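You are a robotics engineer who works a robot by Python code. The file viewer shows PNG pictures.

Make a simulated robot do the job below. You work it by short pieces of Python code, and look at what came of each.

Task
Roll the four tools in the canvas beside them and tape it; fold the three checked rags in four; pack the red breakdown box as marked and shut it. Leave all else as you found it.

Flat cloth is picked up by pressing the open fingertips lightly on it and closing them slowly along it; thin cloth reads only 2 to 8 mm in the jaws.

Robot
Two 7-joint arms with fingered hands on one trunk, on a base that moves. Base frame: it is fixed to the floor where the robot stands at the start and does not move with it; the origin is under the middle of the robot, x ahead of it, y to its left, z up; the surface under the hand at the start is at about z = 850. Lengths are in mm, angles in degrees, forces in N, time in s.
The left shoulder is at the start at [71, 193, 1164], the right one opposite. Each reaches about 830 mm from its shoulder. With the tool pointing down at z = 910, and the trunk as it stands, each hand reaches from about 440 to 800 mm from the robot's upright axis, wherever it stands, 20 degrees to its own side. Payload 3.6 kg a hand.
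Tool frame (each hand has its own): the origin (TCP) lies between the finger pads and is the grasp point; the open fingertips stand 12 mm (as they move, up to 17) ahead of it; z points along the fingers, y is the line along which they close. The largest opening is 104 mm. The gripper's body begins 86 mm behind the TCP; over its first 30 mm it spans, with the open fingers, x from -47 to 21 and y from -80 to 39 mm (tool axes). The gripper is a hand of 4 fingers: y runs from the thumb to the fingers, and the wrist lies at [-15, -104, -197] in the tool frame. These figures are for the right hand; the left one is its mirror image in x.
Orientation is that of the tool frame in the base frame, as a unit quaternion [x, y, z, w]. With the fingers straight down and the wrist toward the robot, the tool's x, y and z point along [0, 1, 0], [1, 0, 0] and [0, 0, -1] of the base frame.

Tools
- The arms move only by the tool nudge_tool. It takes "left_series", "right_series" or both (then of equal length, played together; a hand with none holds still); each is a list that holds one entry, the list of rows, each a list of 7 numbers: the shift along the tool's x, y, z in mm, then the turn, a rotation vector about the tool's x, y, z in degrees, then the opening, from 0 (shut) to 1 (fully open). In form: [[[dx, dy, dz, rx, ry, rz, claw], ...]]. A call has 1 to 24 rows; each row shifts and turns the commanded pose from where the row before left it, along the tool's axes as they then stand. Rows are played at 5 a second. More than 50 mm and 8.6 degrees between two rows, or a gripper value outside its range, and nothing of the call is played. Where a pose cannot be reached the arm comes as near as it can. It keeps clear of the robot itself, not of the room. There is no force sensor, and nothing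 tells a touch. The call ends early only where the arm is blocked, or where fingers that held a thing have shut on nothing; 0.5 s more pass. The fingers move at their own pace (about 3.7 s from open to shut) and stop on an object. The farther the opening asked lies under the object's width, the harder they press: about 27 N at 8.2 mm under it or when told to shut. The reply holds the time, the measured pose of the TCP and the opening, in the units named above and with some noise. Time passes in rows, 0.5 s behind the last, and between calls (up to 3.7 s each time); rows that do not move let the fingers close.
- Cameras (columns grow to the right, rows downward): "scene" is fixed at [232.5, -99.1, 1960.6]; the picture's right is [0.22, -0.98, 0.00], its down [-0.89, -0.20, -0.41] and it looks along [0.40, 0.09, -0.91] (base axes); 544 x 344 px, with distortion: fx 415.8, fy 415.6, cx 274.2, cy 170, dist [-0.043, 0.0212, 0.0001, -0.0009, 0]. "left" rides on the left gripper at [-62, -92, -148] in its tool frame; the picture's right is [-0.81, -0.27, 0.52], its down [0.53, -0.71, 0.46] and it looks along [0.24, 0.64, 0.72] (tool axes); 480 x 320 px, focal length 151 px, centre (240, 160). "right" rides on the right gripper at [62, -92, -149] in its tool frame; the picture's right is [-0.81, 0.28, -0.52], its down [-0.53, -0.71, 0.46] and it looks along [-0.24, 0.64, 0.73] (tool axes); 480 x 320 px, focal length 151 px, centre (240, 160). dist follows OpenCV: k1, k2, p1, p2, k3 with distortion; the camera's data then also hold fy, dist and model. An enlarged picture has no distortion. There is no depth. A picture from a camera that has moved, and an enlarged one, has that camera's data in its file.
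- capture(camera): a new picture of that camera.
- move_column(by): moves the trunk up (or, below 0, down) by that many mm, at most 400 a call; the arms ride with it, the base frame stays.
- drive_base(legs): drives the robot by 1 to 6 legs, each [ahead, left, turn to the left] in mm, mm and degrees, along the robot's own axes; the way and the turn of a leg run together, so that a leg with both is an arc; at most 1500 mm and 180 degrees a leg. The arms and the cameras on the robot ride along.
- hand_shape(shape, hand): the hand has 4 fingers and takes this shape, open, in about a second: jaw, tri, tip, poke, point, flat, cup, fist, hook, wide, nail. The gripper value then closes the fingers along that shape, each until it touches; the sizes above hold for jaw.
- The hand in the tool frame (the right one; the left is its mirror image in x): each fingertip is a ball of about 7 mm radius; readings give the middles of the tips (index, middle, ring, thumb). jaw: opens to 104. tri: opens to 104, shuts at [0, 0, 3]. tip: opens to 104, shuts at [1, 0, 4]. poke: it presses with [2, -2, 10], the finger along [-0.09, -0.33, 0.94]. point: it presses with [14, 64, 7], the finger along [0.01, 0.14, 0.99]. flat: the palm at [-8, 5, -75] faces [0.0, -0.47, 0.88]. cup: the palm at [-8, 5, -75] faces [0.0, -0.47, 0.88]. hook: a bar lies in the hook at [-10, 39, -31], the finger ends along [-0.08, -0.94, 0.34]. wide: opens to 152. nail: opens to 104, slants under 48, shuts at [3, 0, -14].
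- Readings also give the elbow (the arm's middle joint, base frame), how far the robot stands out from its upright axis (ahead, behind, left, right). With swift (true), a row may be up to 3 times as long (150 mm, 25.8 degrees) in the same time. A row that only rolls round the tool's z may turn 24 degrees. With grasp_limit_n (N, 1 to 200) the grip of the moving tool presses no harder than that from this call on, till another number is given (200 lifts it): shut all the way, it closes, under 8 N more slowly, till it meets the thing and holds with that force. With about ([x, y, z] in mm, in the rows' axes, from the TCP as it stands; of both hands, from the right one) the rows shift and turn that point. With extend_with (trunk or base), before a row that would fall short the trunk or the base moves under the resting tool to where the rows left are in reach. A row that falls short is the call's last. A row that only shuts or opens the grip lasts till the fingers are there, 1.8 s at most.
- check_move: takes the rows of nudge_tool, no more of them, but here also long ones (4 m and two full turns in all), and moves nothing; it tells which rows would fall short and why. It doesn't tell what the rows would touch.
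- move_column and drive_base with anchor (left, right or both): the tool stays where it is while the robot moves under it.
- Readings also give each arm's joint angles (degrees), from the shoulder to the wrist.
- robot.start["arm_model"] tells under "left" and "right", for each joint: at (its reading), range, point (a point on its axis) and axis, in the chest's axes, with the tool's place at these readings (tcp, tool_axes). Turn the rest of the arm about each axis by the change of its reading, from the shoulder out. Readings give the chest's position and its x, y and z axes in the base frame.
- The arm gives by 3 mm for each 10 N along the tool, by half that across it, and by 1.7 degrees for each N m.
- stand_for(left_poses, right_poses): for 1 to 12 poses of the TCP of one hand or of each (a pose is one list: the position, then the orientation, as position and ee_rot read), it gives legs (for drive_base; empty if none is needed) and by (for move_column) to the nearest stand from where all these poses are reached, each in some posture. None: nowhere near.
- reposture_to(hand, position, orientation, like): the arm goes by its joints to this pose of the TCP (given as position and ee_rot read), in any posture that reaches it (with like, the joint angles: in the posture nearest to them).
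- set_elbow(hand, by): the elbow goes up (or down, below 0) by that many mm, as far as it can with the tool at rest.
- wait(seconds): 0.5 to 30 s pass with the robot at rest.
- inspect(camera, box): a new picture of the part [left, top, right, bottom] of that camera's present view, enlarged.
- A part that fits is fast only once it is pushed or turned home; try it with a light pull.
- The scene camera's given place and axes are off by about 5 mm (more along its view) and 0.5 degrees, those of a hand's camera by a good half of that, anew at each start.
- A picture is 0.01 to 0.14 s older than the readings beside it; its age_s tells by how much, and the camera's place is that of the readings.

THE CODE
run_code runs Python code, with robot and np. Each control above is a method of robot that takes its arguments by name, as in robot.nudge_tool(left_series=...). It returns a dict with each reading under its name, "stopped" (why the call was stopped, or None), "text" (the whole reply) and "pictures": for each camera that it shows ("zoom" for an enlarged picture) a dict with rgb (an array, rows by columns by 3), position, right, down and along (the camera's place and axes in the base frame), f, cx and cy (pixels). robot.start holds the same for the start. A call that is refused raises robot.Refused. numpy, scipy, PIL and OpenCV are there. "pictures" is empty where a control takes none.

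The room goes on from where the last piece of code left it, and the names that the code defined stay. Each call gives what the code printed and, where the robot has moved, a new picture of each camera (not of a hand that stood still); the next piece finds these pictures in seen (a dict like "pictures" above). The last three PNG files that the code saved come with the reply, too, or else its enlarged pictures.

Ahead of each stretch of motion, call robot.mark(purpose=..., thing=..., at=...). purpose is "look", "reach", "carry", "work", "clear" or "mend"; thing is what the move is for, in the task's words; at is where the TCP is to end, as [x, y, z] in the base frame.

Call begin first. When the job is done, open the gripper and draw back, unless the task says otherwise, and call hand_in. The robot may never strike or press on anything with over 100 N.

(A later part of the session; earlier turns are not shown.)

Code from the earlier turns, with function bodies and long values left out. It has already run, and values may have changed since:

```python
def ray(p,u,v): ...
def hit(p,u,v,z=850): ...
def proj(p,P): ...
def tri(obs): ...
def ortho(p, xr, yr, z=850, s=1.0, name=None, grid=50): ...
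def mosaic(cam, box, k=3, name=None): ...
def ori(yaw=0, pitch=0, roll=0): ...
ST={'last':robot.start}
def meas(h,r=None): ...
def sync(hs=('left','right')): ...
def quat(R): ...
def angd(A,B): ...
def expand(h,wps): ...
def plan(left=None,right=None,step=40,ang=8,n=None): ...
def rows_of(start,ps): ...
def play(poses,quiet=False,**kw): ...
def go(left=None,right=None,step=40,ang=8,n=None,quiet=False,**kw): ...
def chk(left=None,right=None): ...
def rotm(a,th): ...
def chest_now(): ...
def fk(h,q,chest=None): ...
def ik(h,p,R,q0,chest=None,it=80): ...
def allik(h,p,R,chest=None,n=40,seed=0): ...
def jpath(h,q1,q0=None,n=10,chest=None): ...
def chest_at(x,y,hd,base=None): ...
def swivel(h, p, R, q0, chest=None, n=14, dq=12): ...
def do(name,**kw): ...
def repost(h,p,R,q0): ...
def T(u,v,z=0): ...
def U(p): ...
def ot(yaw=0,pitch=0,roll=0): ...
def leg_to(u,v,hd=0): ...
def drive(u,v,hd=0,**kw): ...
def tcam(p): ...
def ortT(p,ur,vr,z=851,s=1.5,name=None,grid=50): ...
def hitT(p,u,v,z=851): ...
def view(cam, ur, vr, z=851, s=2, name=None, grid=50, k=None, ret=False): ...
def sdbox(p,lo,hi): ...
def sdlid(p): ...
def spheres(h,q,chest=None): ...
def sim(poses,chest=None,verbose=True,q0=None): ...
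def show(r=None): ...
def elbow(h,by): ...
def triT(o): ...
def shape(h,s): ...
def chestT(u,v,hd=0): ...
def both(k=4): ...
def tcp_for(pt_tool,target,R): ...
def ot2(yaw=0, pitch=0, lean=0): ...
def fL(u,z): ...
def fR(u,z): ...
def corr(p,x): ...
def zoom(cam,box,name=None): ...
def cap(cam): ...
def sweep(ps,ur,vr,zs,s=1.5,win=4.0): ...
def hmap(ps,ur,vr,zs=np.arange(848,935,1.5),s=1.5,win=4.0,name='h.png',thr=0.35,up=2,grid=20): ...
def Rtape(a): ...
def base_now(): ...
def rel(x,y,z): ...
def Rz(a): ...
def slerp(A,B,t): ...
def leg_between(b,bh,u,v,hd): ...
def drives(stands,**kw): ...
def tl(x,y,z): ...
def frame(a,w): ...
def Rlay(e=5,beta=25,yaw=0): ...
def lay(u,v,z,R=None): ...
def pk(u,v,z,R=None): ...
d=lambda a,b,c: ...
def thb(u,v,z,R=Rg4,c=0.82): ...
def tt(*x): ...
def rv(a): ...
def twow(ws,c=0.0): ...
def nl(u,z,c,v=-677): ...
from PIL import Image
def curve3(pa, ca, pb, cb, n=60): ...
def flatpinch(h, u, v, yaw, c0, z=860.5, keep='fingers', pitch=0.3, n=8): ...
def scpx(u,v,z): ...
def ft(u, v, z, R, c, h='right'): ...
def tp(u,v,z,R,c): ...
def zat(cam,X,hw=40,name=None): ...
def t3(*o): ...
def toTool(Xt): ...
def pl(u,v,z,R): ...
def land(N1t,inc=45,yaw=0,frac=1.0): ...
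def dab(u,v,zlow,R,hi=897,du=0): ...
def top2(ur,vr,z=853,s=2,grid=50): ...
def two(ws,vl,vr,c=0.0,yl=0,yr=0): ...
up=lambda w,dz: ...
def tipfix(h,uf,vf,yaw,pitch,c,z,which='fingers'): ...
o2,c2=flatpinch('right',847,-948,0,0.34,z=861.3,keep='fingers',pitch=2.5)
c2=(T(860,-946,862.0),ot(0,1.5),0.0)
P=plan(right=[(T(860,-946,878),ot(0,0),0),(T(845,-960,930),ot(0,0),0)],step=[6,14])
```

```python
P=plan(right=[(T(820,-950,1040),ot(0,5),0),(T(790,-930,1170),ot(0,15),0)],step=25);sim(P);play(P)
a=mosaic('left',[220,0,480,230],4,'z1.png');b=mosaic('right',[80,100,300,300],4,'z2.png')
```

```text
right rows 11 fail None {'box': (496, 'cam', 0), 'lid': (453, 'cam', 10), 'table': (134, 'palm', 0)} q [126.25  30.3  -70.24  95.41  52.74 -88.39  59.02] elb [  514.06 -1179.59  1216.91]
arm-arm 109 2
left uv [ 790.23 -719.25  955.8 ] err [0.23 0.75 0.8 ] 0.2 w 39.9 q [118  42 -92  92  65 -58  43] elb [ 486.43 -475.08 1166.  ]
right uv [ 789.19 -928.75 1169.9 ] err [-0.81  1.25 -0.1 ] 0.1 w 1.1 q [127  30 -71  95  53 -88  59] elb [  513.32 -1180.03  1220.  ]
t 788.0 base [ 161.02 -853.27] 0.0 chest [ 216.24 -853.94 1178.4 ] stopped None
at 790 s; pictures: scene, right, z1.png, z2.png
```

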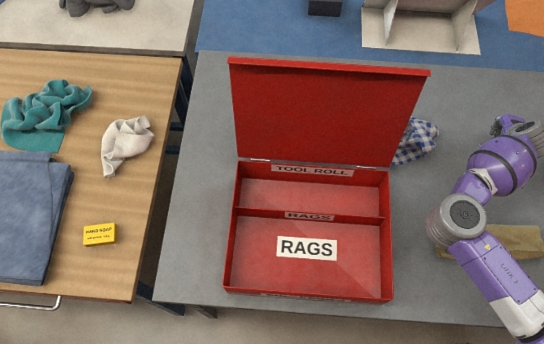

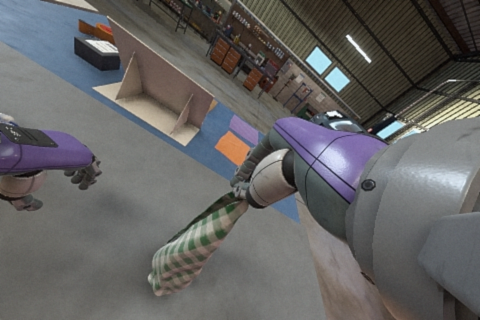

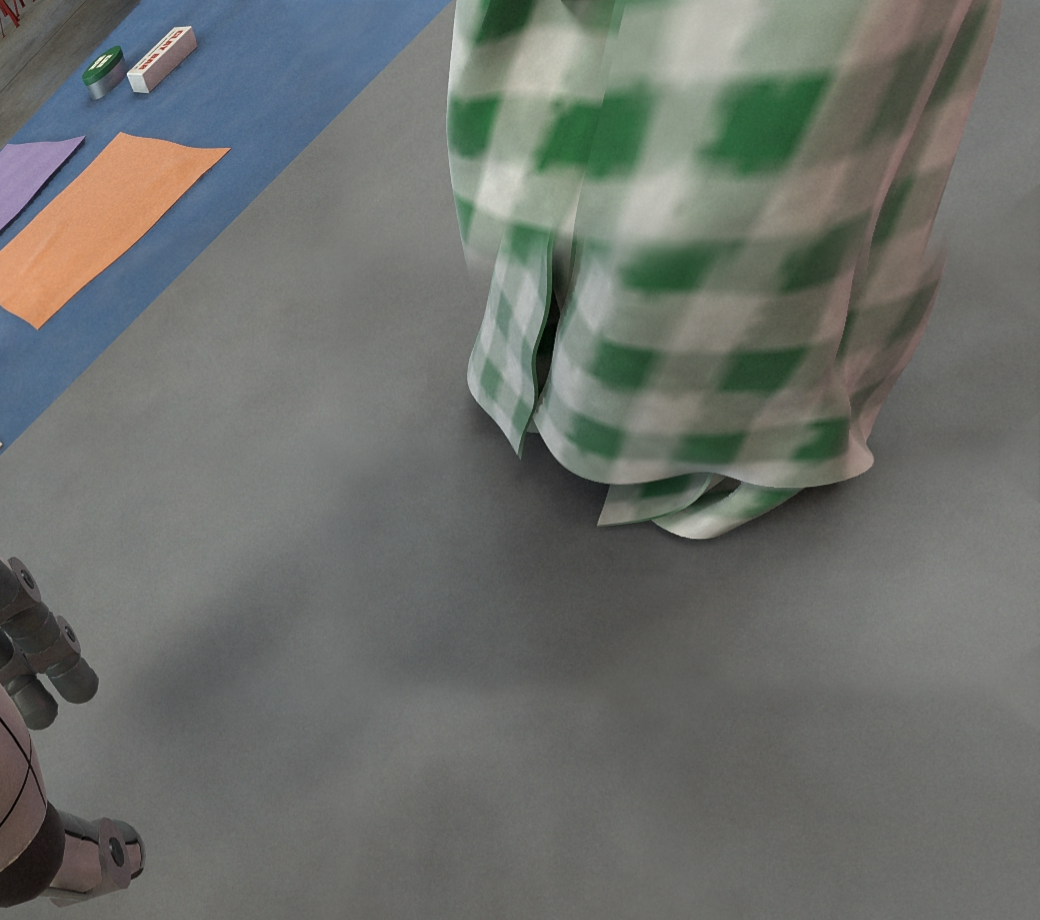

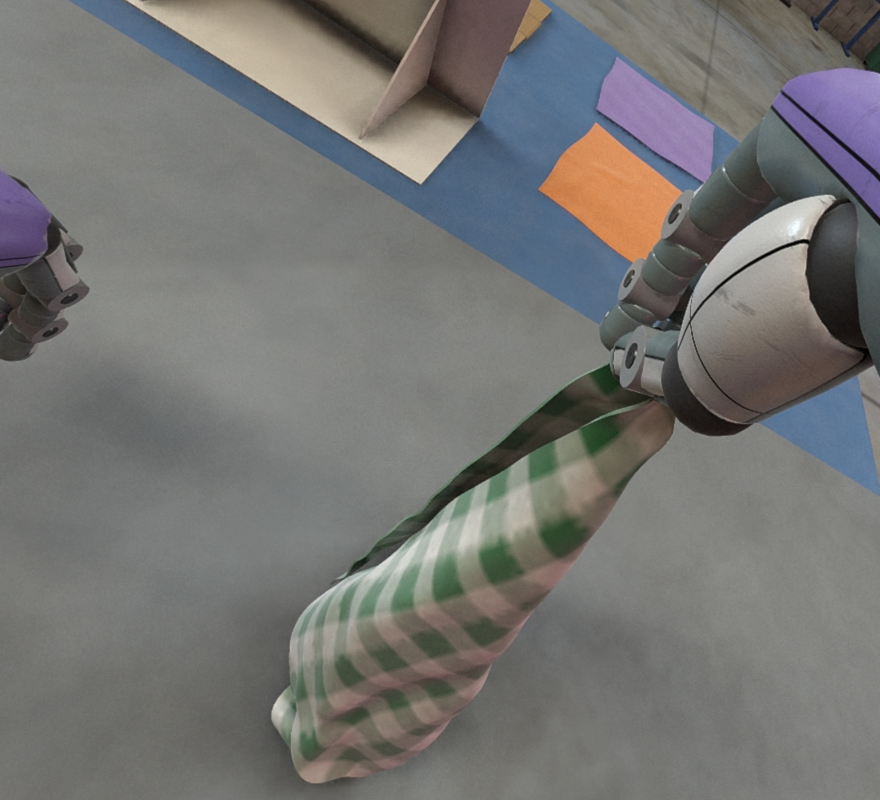

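```python
print(triT([(a,520,458),(b,333,582)]),triT([(a,700,538),(b,272,715)]))
z1=zat('left',T(830,-895,900),45,'z1.png');z2=zat('right',T(825,-895,900),30,'z2.png')
```

```text
(array([ 807.74, -914.19,  873.59]), array([0.5, 0.5])) (array([ 748.23, -920.44,  856.28]), array([0.7, 0.7]))
at 790 s; pictures: z1.png, z2.png
```

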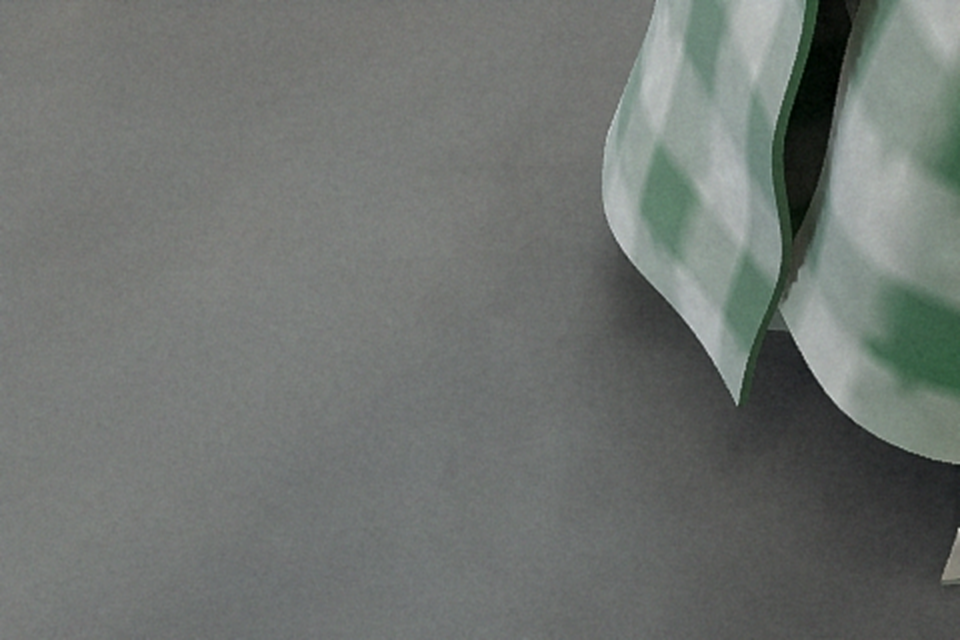

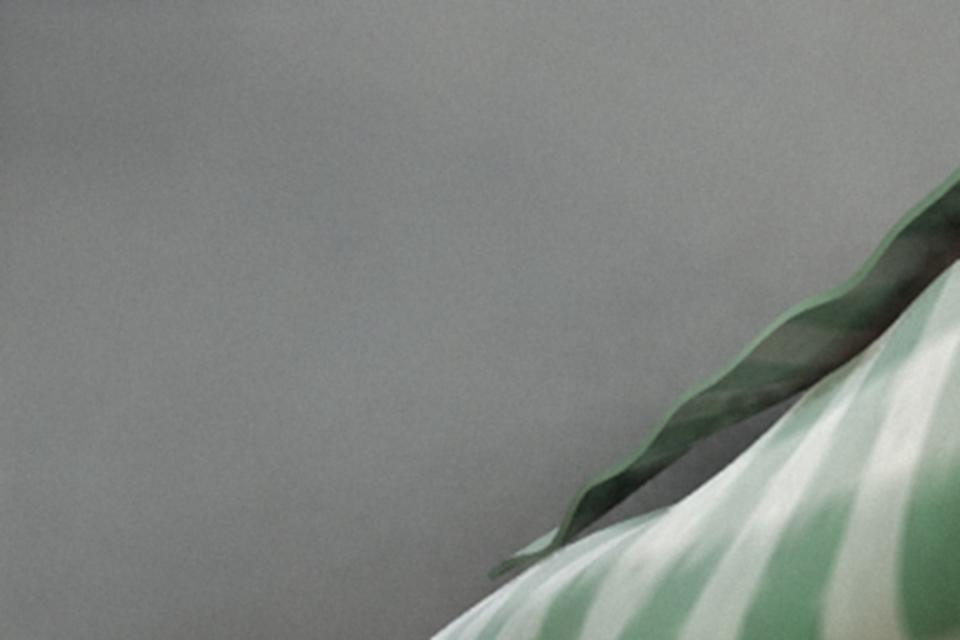

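```python
h2=lambda p,x,y,z:hitT(p,x/2-0.25,y/2-0.25,z).round(1)
print('corner',t3((z1,738,405),(z2,490,577)))
for zz in (885,890,895):
    print(zz,h2(z1,748,298,zz),h2(z1,667,203,zz),h2(z1,604,190,zz),'lobe',h2(z1,790,320,zz-15),h2(z1,850,410,zz-15),h2(z1,940,462,zz-15))
# edge curve from both views
e1=[(742,400),(760,345),(783,280),(787,230),(777,160),(785,100),(803,50),(812,5)]
e2=[(492,577),(520,563),(555,545),(570,510),(590,485),(630,462),(680,400),(730,368),(790,315),(850,280),(900,225),(955,175)]
```

```text
corner (array([ 806.  , -912.33,  875.06]), array([1.5, 1.5]))
885 [ 810.4 -921.9  885. ] [ 831.9 -933.2  885. ] [ 841.9 -932.5  885. ] lobe [ 811.3 -931.8  870. ] [ 794.3 -921.   870. ] [ 779.8 -917.9  870. ]
890 [ 807.5 -918.1  890. ] [ 828.5 -929.1  890. ] [ 838.3 -928.4  890. ] lobe [ 808.6 -928.1  875. ] [ 792.  -917.5  875. ] [ 777.8 -914.5  875. ]
895 [ 804.6 -914.3  895. ] [ 825.2 -925.1  895. ] [ 834.7 -924.4  895. ] lobe [ 805.9 -924.3  880. ] [ 789.7 -913.9  880. ] [ 775.8 -911.   880. ]
at 790 s; pictures: none, as the robot has not moved
```

```python
robot.mark(purpose='reach',thing='green checked rag',at=T(790,-790,905).tolist())
print((ot2(40,0,-45).T@np.eye(3))[2].round(2),U(ot2(40,0,-45)[:,2]).round(2))
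P=plan(right=[(T(842,-872,1172),ot(0,18),0)],left=[(T(775,-775,915),ot2(40,0,-40),0.42)],step=12,ang=8);sim(P)
```

```text
[ 0.53 -0.47 -0.71] [ 0.45 -0.54 -0.71]
left rows 9 fail None {'box': (78, 'elbow', 8), 'lid': (166, 'forearm', 0), 'table': (73, 'palm', 8)} q [ 95.36  40.4  -82.63 109.02  20.92 -71.16 131.17] elb [ 471.19 -480.72 1073.52]
right rows 9 fail None {'box': (497, 'cam', 8), 'lid': (390, 'cam', 8), 'table': (293, 'elbow', 0)} q [127.27  17.86 -73.95  78.93  47.61 -81.49  58.07] elb [  534.73 -1114.99  1225.84]
arm-arm 168 6
at 790 s; pictures: none, as the robot has not moved
```

```python
play(P)
a=mosaic('left',[220,40,440,260],4,'z1.png');b=mosaic('right',[100,140,280,320],5,'z2.png')
```

```text
left uv [ 775.1  -774.51  915.7 ] err [0.1  0.49 0.7 ] 0.3 w 41.8 q [ 95  40 -81 109  21 -72 130] elb [ 470.4  -480.75 1070.  ]
right uv [ 841.09 -871.17 1172.  ] err [-0.91  0.83  0.  ] 0.3 w 1.1 q [127  18 -73  79  47 -82  58] elb [  535.35 -1114.59  1223.  ]
t 792.7 base [ 161.13 -853.19] 0.0 chest [ 216.65 -853.9  1176.9 ] stopped None
at 794 s; pictures: scene, right, left, z1.png, z2.png
```

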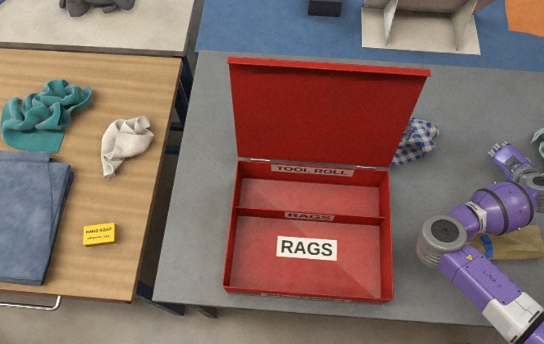

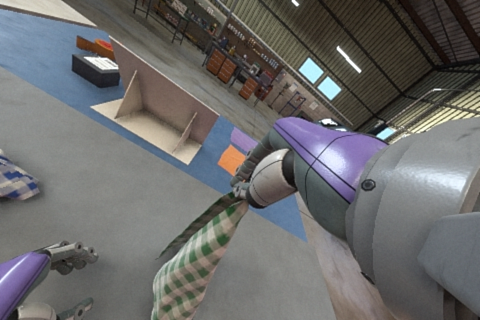

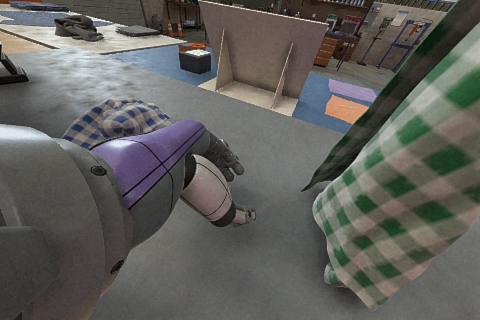

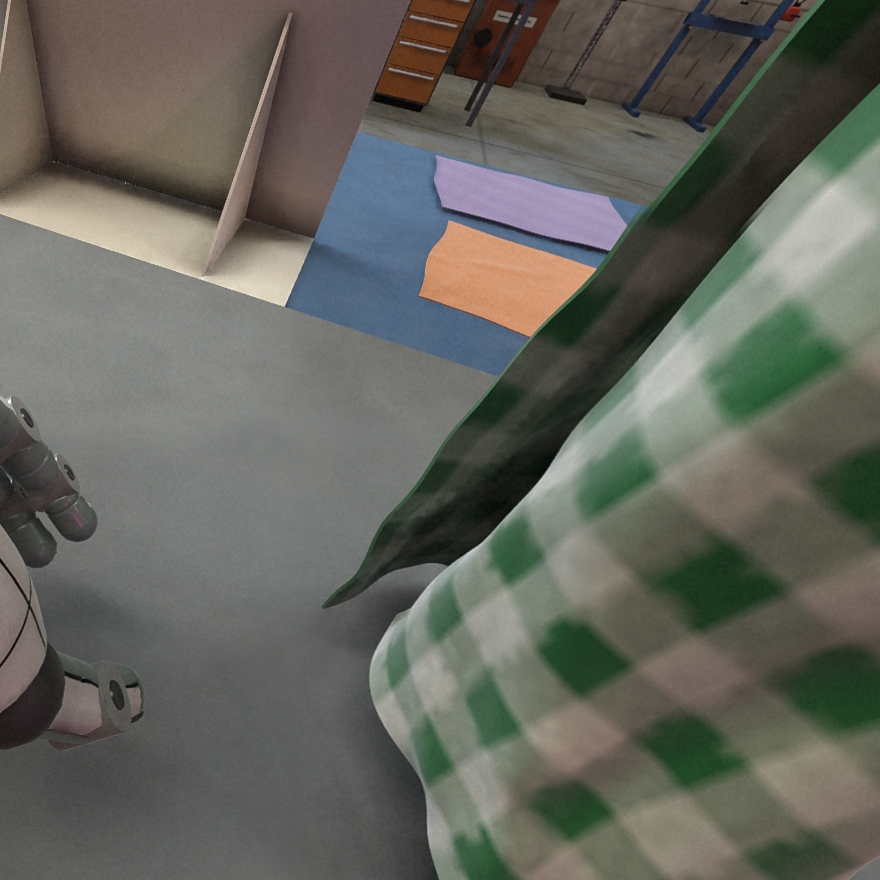

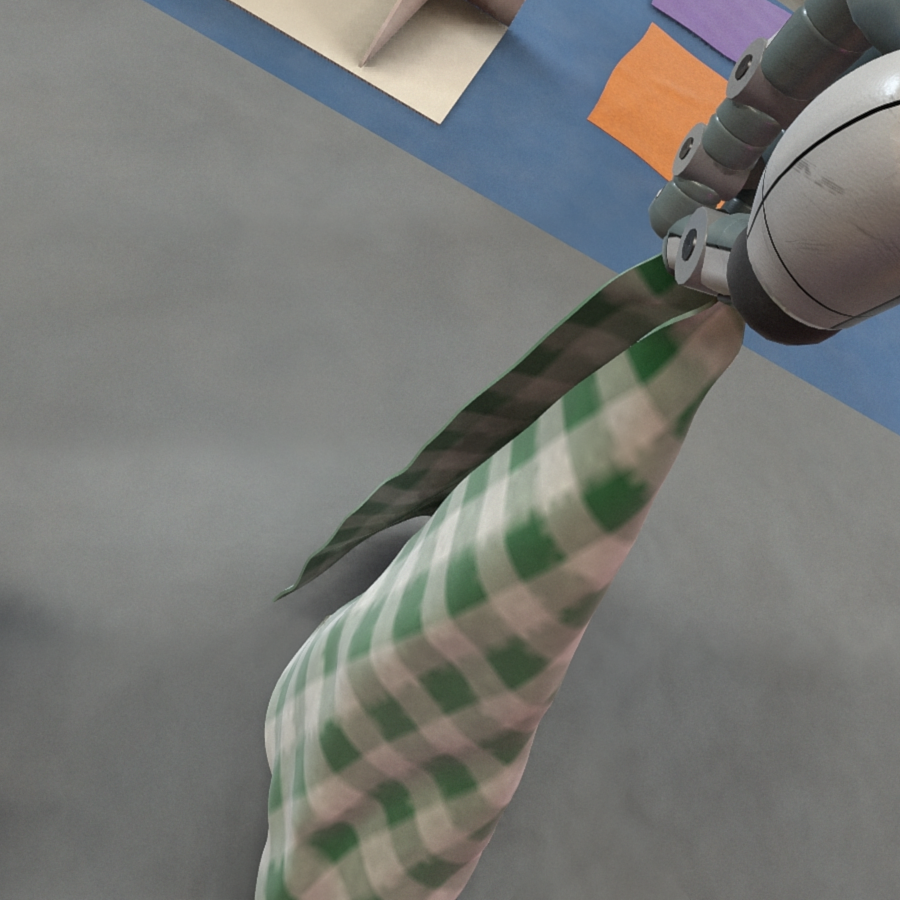

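```python
print(triT([(a,322,608),(b,273,601)]))
curve3(a,[(345,585),(365,558),(385,520),(420,480),(455,430)],b,[(273,601),(295,583),(305,560),(335,530),(365,500),(400,475),(440,432),(470,402)])
curve3(a,[(350,597),(380,578),(410,566),(440,563)],b,[(273,601),(300,586),(330,563),(365,538),(400,521),(432,515)])
sc=mosaic('scene',[490,110,544,200],6,'c.png')
```

```text
(array([ 844.91, -855.14,  873.26]), array([0.9, 0.9]))
(345, 585) (1.6, array([ 848.5, -858.1,  886.9]), array([294., 584.]))
(365, 558) (1.2, array([ 840.2, -855.2,  912. ]), array([295., 583.]))
(385, 520) (0.0, array([ 894.6, -871.5,  886.2]), array([373., 494.]))
(420, 480) (0.0, array([ 884.5, -869.6,  919.4]), array([386., 485.]))
(455, 430) (2.8, array([ 910.3, -878.9,  929.4]), array([438., 435.]))
(350, 597) (0.0, array([ 876.9, -873.7,  851. ]), array([335., 560.]))
(380, 578) (0.2, array([ 890.3, -883.7,  856.5]), array([370., 536.]))
(410, 566) (0.2, array([ 899.9, -894.4,  861.6]), array([401., 521.]))
(440, 563) (0.2, array([ 906.7, -906.7,  864.1]), array([430., 515.]))
at 794 s; pictures: c.png
```

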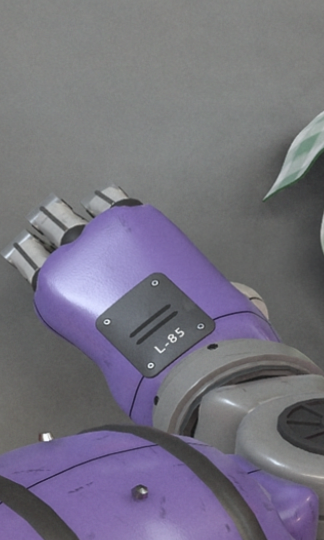

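```python
print(triT([(a,322,608),(b,273,601),(sc,263,199)]),triT([(a,322,608),(sc,263,199)]),triT([(b,273,601),(sc,263,199)]))
zs=zat('scene',T(860,-865,890),23,'c.png');zl=zat('left',T(860,-865,890),30,'z1.png');zr=zat('right',T(860,-865,890),25,'z2.png')
```

```text
(array([ 845.79, -855.17,  873.13]), array([1.3, 1. , 1.4])) (array([ 849.19, -857.69,  868.89]), array([0.6, 0.6])) (array([ 845.02, -853.77,  875.87]), array([0.7, 0.7]))
at 794 s; pictures: c.png, z1.png, z2.png
```

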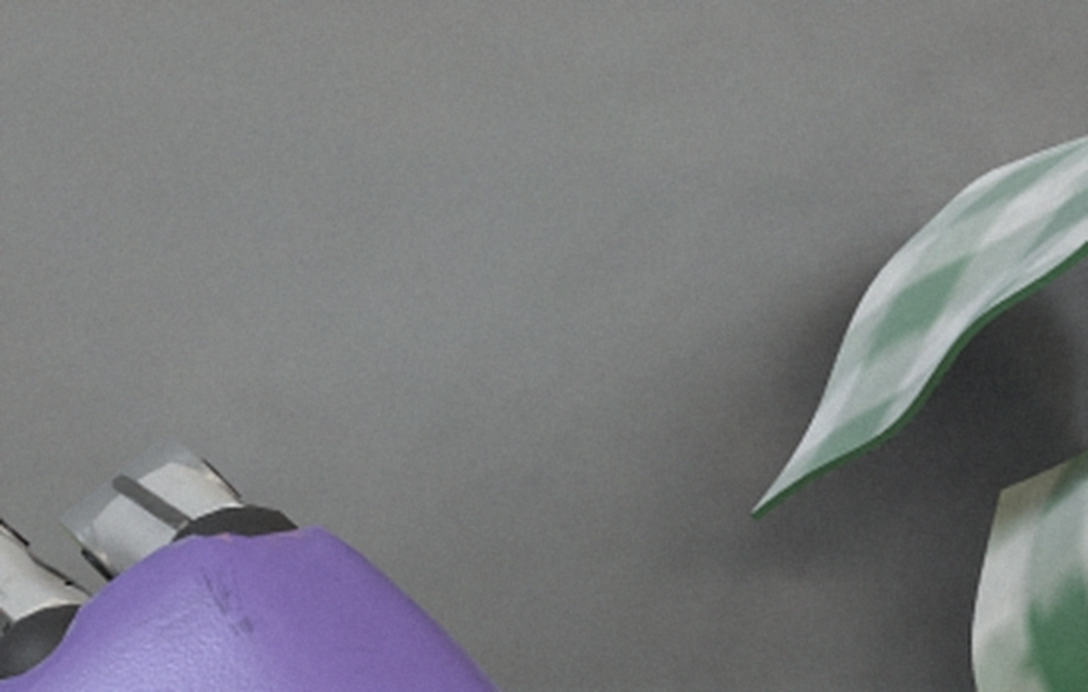

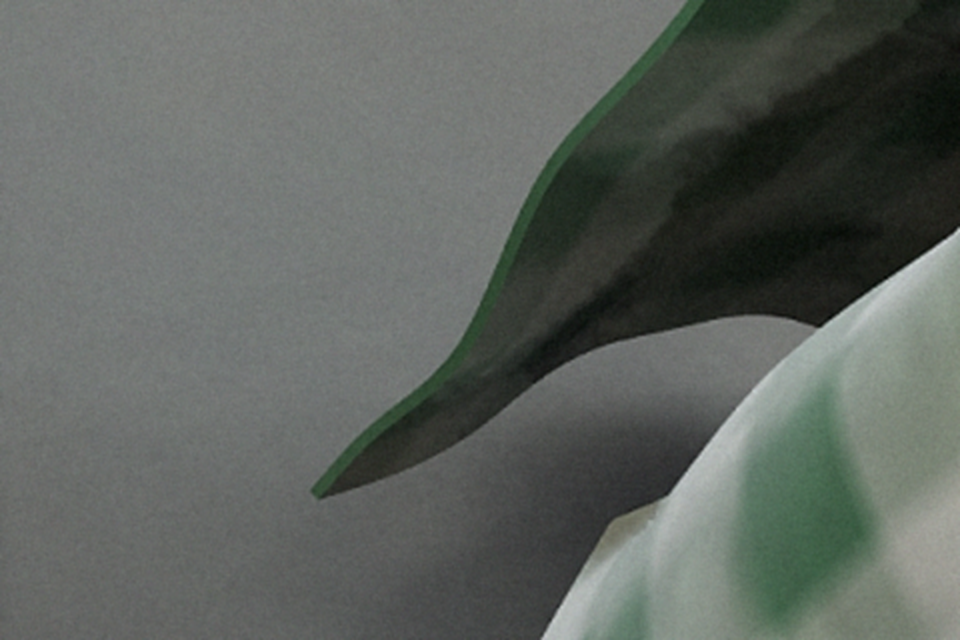

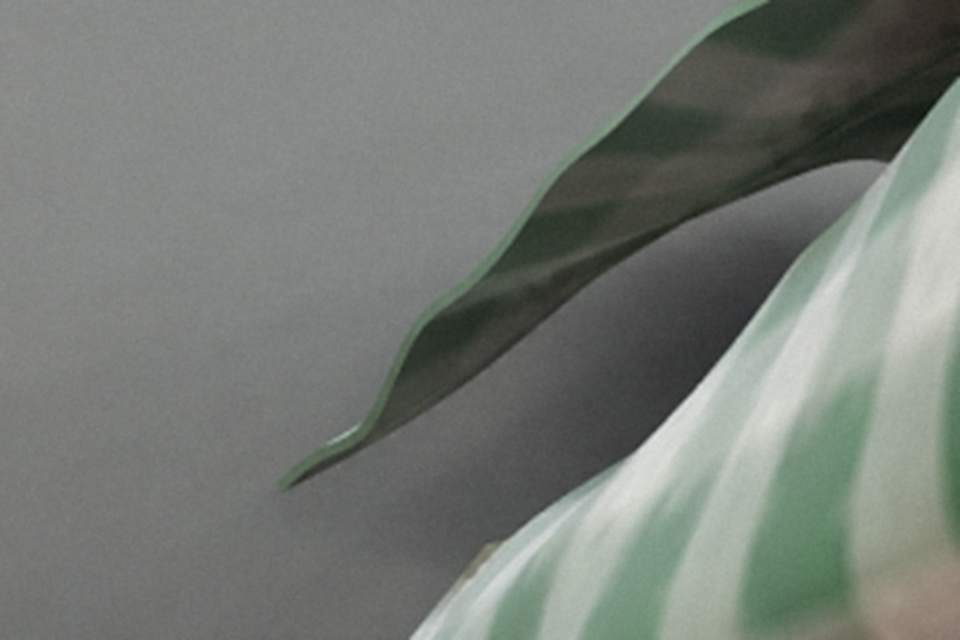

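```python
robot.mark(purpose='reach',thing='green checked rag',at=T(857.5,-864,890).tolist())
Rg=ot2(48,0,-38)
P=plan(left=[(T(818,-838,895),Rg,0.3),(T(857.5,-864,890),Rg,0.3)],step=[25,12],ang=8);sim(P)
print([ (j['range']) for j in robot.start['arm_model']['left']['joints']] if 'joints' in robot.start['arm_model']['left'] else robot.start['arm_model']['left'].keys())
```

```text
left rows 8 fail None {'box': (86, 'elbow', 0), 'lid': (190, 'elbow', 1), 'table': (50, 'palm', 7)} q [ 97.02  13.72 -82.05  75.64  19.68 -72.62 131.23] elb [ 524.36 -614.84 1059.27]
arm-arm 154 7
dict_keys(['at', 'range', 'point', 'axis', 'slides', 'tcp', 'tool_axes'])
at 794 s; pictures: none, as the robot has not moved
```

```python
print(robot.start['arm_model']['left']['range'])
play(P)
zs=zat('scene',T(860,-865,890),23,'c.png');zl=zat('left',T(858,-864,890),45,'z1.png');zr=zat('right',T(858,-864,890),25,'z2.png')
```

```text
[[-66.0, 170.0], [-23.0, 147.0], [-147.0, 147.0], [2.0, 144.0], [-164.0, 164.0], [-115.0, 115.0], [-172.0, 172.0]]
left uv [ 857.35 -863.92  889.9 ] err [-0.15  0.08 -0.1 ] 0.4 w 31.9 q [ 97  14 -82  76  20 -72 131] elb [ 524.04 -614.27 1060.  ]
right uv [ 841.24 -871.49 1171.7 ] err [-0.76  0.51 -0.3 ] 0.2 w 1.1 q [127  18 -73  79  47 -82  58] elb [  535.35 -1114.59  1223.  ]
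t 796.1 base [ 161.12 -853.29] 0.0 chest [ 216.82 -854.13 1177.4 ] stopped None
at 797 s; pictures: scene, left, c.png, z1.png, z2.png
```

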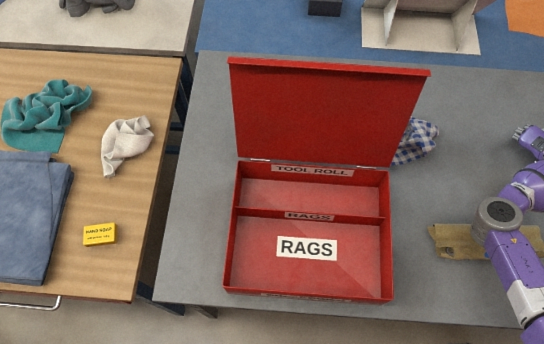

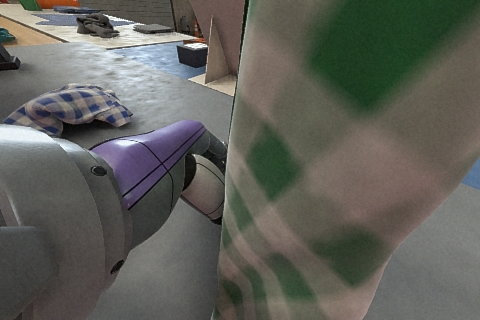

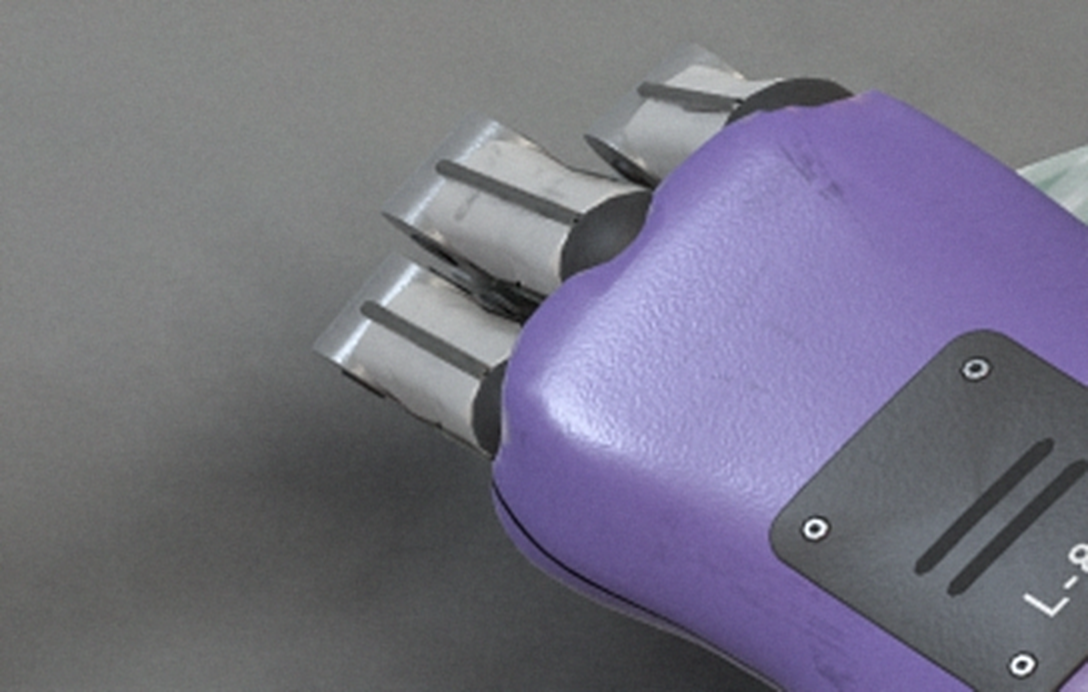

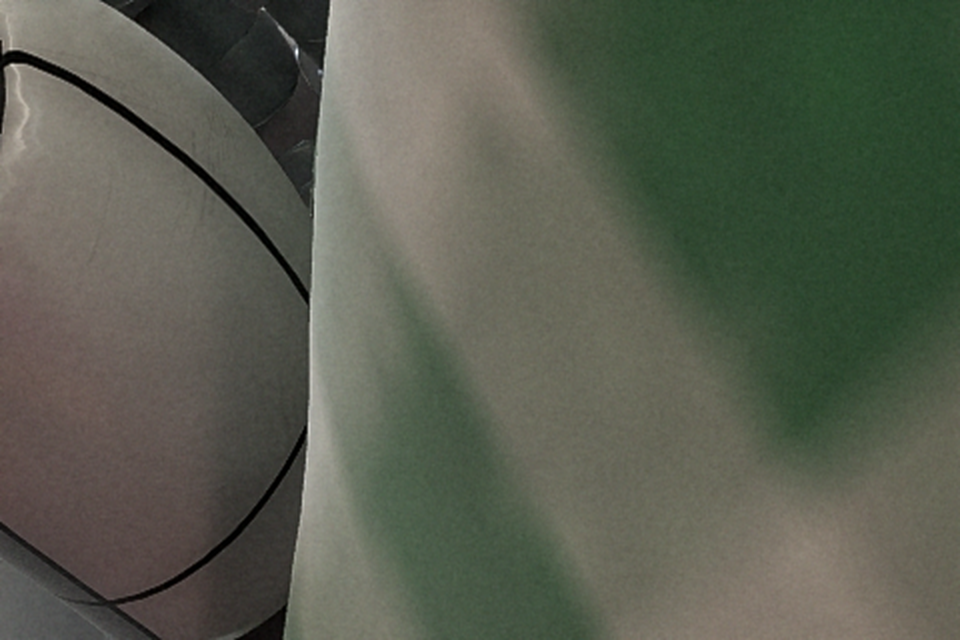

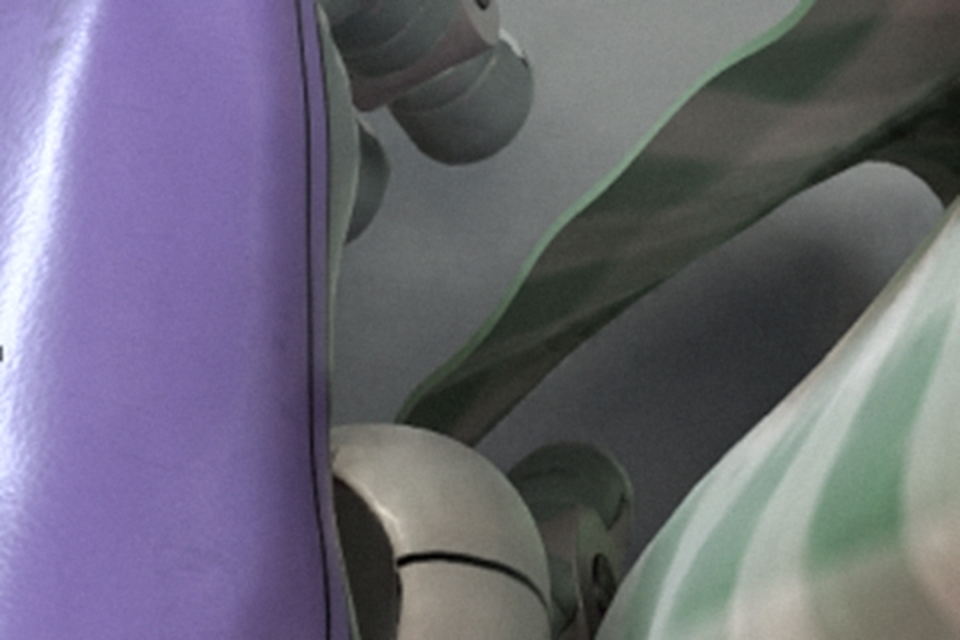

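```python
P=plan(left=[(T(851,-865,890),Rg,0.0),(T(851,-865,890),Rg,0.0)],n=[5,3]);play(P,grasp_limit_n=18)
print(ST['last']['left_fingertips'])
zr=zat('right',T(851,-864,890),25,'z2.png')
```

```text
left uv [ 851.   -863.77  890.2 ] err [0.   1.23 0.2 ] 0.2 w 0.0 q [ 97  14 -82  78  20 -74 132] elb [ 523.5  -611.15 1058.  ]
right uv [ 841.09 -871.17 1171.9 ] err [-0.91  0.83 -0.1 ] 0.3 w 1.1 q [127  18 -73  79  47 -82  58] elb [  535.35 -1114.59  1223.  ]
t 798.8 base [ 161.13 -853.19] 0.0 chest [ 216.65 -853.9  1177.4 ] stopped None
[[-7.1, 3.2, 5.0], [10.5, 2.3, 4.1], [26.9, 0.4, 0.0], [0.4, -8.1, 3.7]]
at 800 s; pictures: scene, left, z2.png
```

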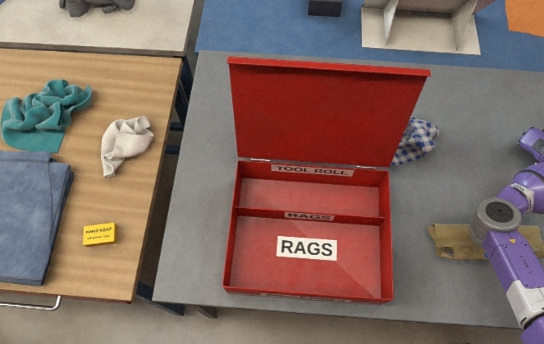

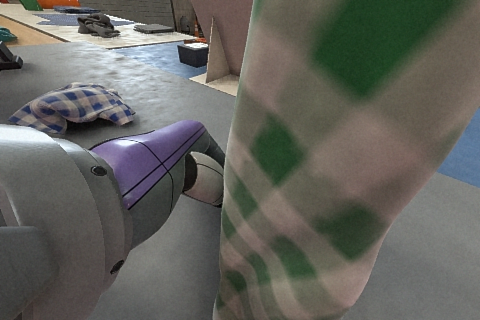

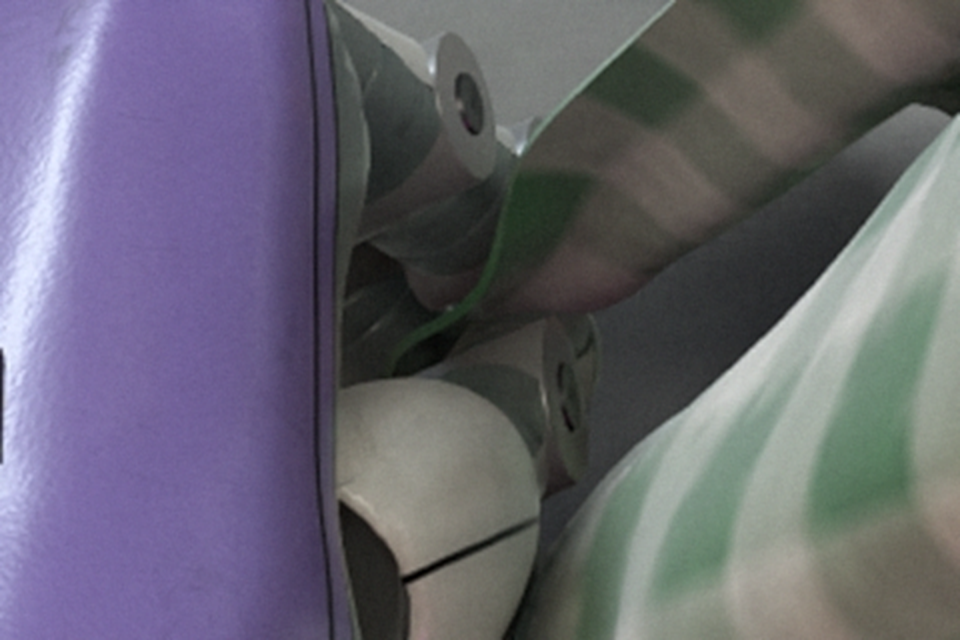

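```python
robot.mark(purpose='work',thing='green checked rag',at=T(790,-745,1130).tolist())
L=[(T(830,-800,925),ot2(30,0,-20),0),(T(800,-750,1040),ot2(8,5,0),0),(T(790,-745,1135),ot2(0,10,5),0)]
Rr=[(T(835,-900,1165),ot(0,16),0),(T(810,-990,1140),ot(0,12),0),(T(790,-1012,1135),ot(0,10),0)]
P=plan(left=L,right=Rr,step=22,ang=7);sim(P);play(P)
a,b=both(3)
```

```text
left rows 15 fail None {'box': (152, 'elbow', 3), 'lid': (190, 'elbow', 5), 'table': (63, 'palm', 0)} q [130.22  33.41 -80.44  94.46  58.3  -85.49  57.79] elb [ 502.88 -513.08 1230.48]
right rows 15 fail None {'box': (502, 'cam', 0), 'lid': (397, 'cam', 0), 'table': (280, 'elbow', 13)} q [122.22  41.62 -69.22  96.77  58.12 -84.21  50.99] elb [  484.97 -1232.88  1196.18]
arm-arm 85 12
left uv [ 789.64 -744.55 1135.  ] err [-0.36  0.45  0.  ] 0.3 w 0.0 q [130  34 -80  95  58 -86  58] elb [ 502.95 -512.98 1230.  ]
right uv [  789.61 -1010.94  1134.7 ] err [-0.39  1.06 -0.3 ] 0.3 w 1.1 q [122  42 -69  97  58 -84  51] elb [  485.02 -1233.4   1196.  ]
t 803.5 base [ 161.12 -853.29] 0.0 chest [ 216.35 -853.85 1178.3 ] stopped None
at 805 s; pictures: scene, right, left, z1.png, z2.png
```

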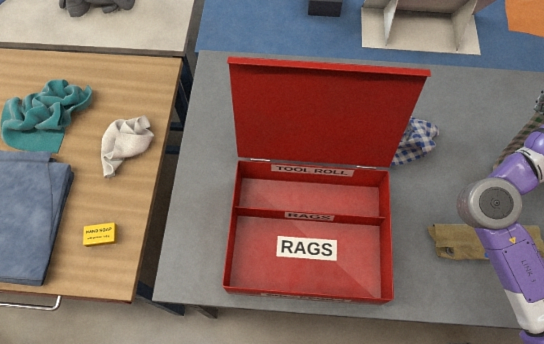

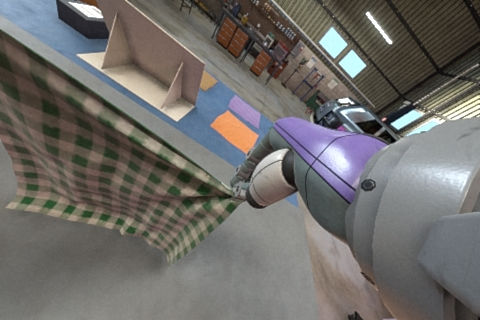

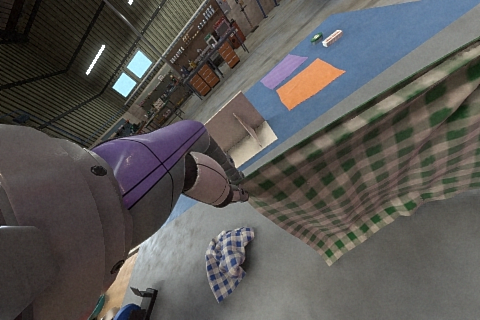

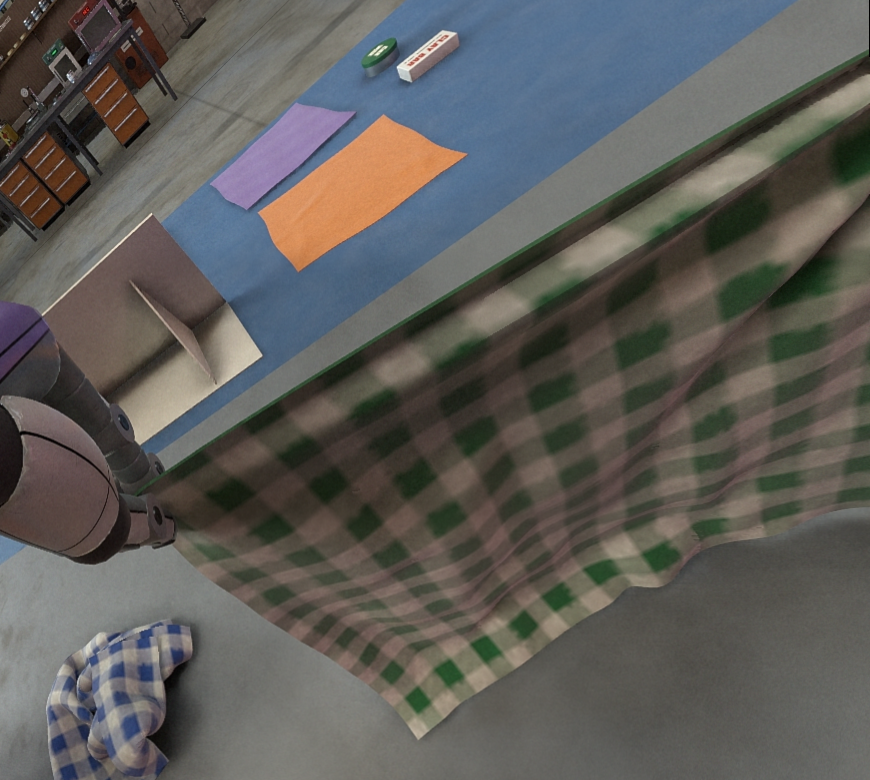

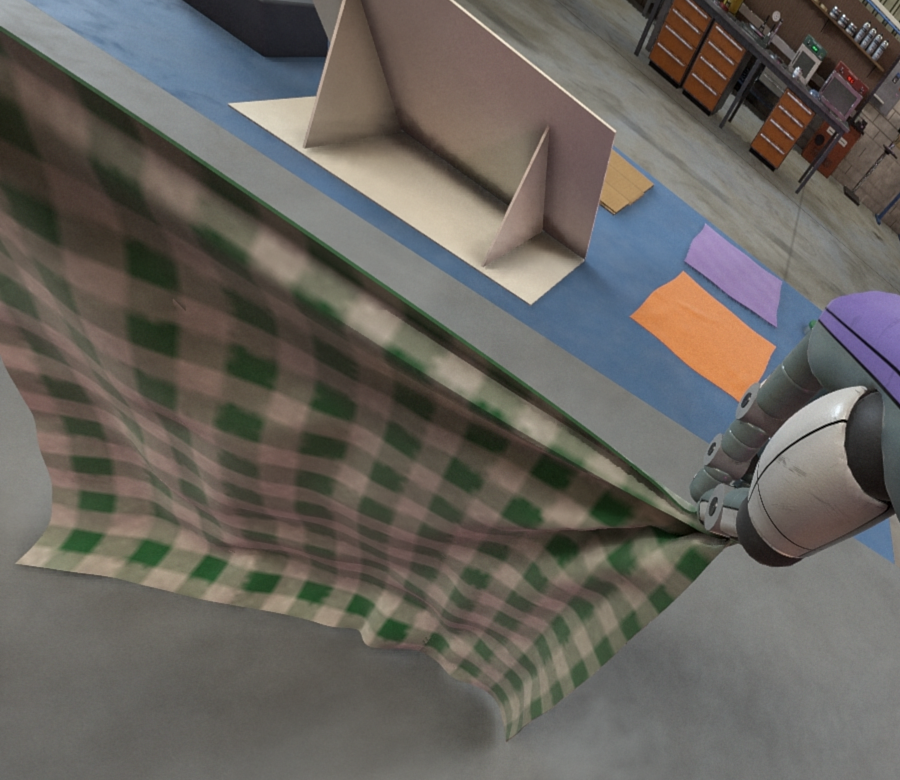

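```python
robot.mark(purpose='work',thing='green checked rag',at=T(865,-745,985).tolist())
vl,vr=-745,-1010
ws=[(740,1168,8),(672,1164,2),(690,1143,4),(790,1058,8),(868,985,10)]
L=[(T(u,vl,z),ot2(0,p,5),0) for u,z,p in ws];Rr=[(T(u,vr,z-6),ot(0,p),0) for u,z,p in ws]
P=plan(left=L,right=Rr,step=[25,22,12,20,20]);sim(P);play(P)
ml,mr=top2((640,920),(-1070,-680),z=852)
```

```text
left rows 23 fail None {'box': (183, 'elbow', 21), 'lid': (187, 'forearm', 21), 'table': (169, 'palm', 22)} q [115.52  27.11 -87.19  77.55  45.97 -66.4   57.62] elb [ 524.26 -544.5  1157.33]
right rows 23 fail None {'box': (549, 'cam', 22), 'lid': (526, 'cam', 20), 'table': (163, 'palm', 22)} q [107.76  35.01 -75.83  80.08  45.9  -63.33  50.  ] elb [  503.32 -1201.79  1127.26]
arm-arm 88 6
left uv [ 868.61 -744.66  985.1 ] err [0.61 0.34 0.1 ] 0.2 w 0.0 q [115  27 -87  77  46 -67  57] elb [ 524.32 -545.54 1156.  ]
right uv [  867.56 -1009.08   978.8 ] err [-0.44  0.92 -0.2 ] 0.5 w 1.1 q [108  35 -76  80  46 -64  49] elb [  504.09 -1200.88  1127.  ]
t 810.1 base [ 161.13 -853.19] 0.0 chest [ 216.56 -853.78 1177.8 ] stopped None
at 810 s; pictures: scene, right, left, a.png, b.png
```

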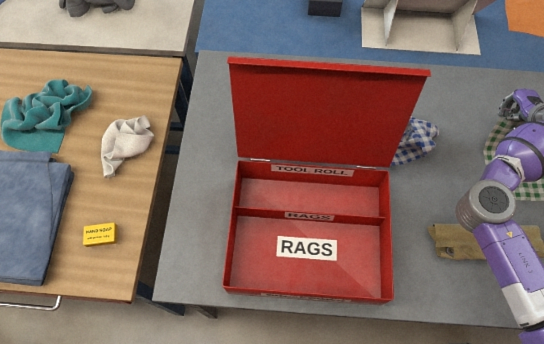

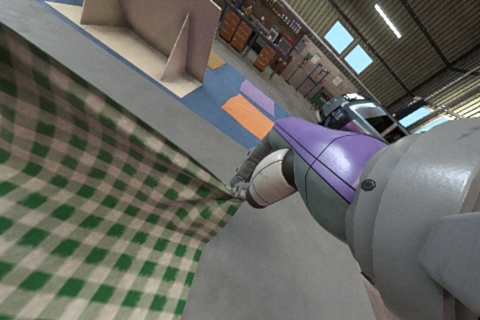

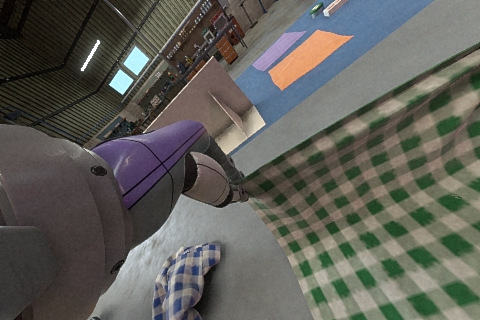

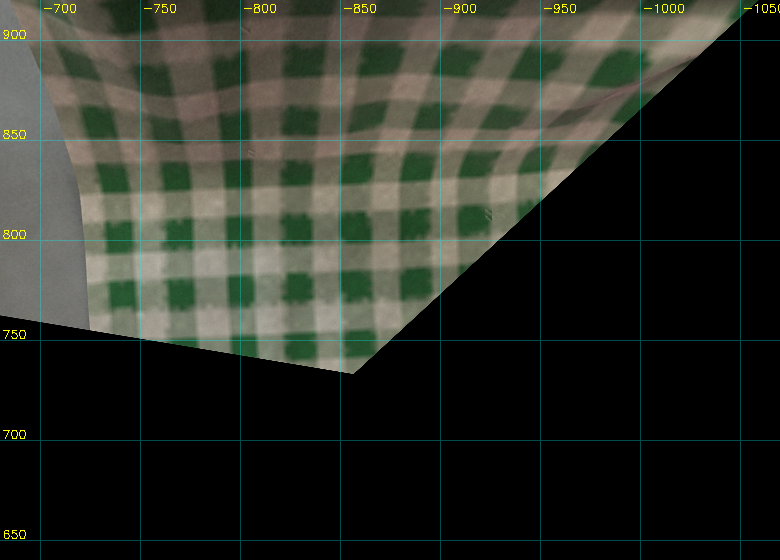

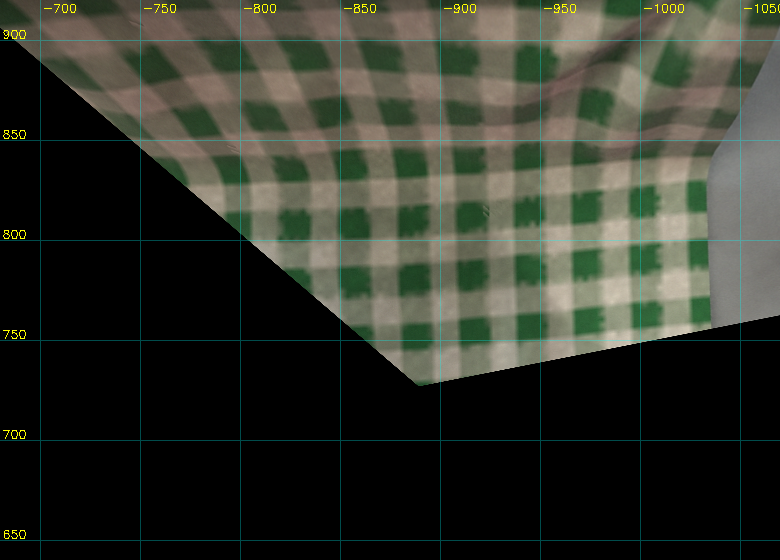

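```python
m=view('scene',(620,860),(-900,-680),z=852,s=3,name='c.png',grid=20)
```

```text
at 810 s; pictures: c.png
```

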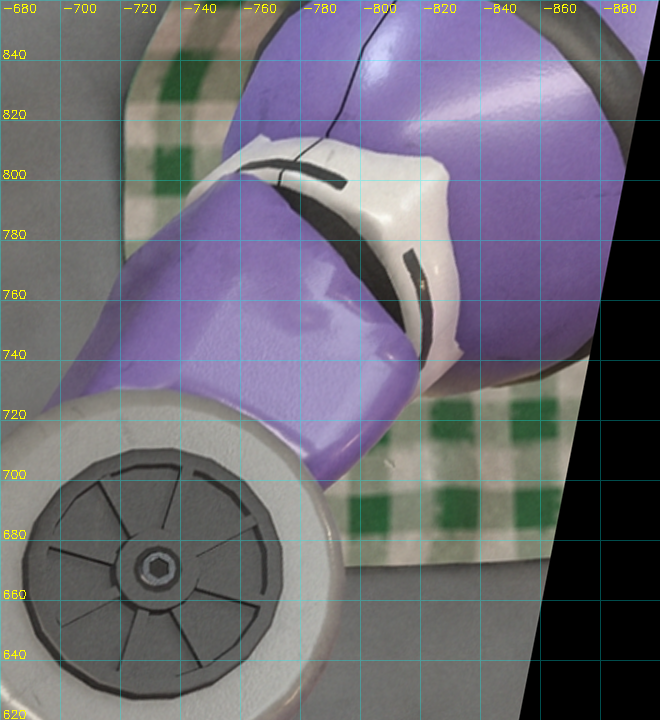

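```python
robot.mark(purpose='work',thing='green checked rag',at=T(684,-747,868).tolist())
L=[(T(868,-745,958),ot2(2,10,5),0),(T(835,-745,930),ot2(3,12,5),0),(T(775,-746,905),ot2(3,18,5),0),(T(712,-747,888),ot2(3,24,5),0)]
Rr=[(T(880,-1010,952),ot(2,10),0),(T(853,-1009,926),ot(3,12),0),(T(797,-1010,903),ot(3,18),0),(T(737,-1011,888),ot(3,24),0)]
P=plan(left=L,right=Rr,step=16);sim(P);play(P)
ml,mr=top2((630,880),(-1070,-690),z=854)
a,b=both(3)
Image.fromarray(np.vstack([np.array(Image.open('a.png')),np.array(Image.open('b.png'))])).save('c.png')
```

```text
left rows 15 fail None {'box': (85, 'elbow', 14), 'lid': (184, 'forearm', 5), 'table': (71, 'palm', 14)} q [ 99.45  40.27 -97.46 120.67   6.11 -86.18  93.03] elb [ 475.59 -481.16 1082.6 ]
right rows 15 fail None {'box': (537, 'cam', 14), 'lid': (529, 'cam', 0), 'table': (70, 'palm', 14)} q [ 84.75  53.62 -78.07 118.45   6.3  -62.5   78.84] elb [  412.04 -1280.32  1058.95]
arm-arm 88 4
left uv [ 712.59 -746.45  887.6 ] err [ 0.59  0.55 -0.4 ] 0.3 w 0.0 q [100  40 -98 121   7 -86  93] elb [ 476.48 -480.66 1084.  ]
right uv [  736.33 -1010.77   888.5 ] err [-0.67  0.23  0.5 ] 0.1 w 1.1 q [ 86  54 -79 119   7 -63  79] elb [  413.06 -1281.17  1060.  ]
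t 813.8 base [ 161.03 -853.17] 0.0 chest [ 216.75 -853.91 1176.5 ] stopped None
at 814 s; pictures: scene, right, left, z1.png, z2.png, c.png
```

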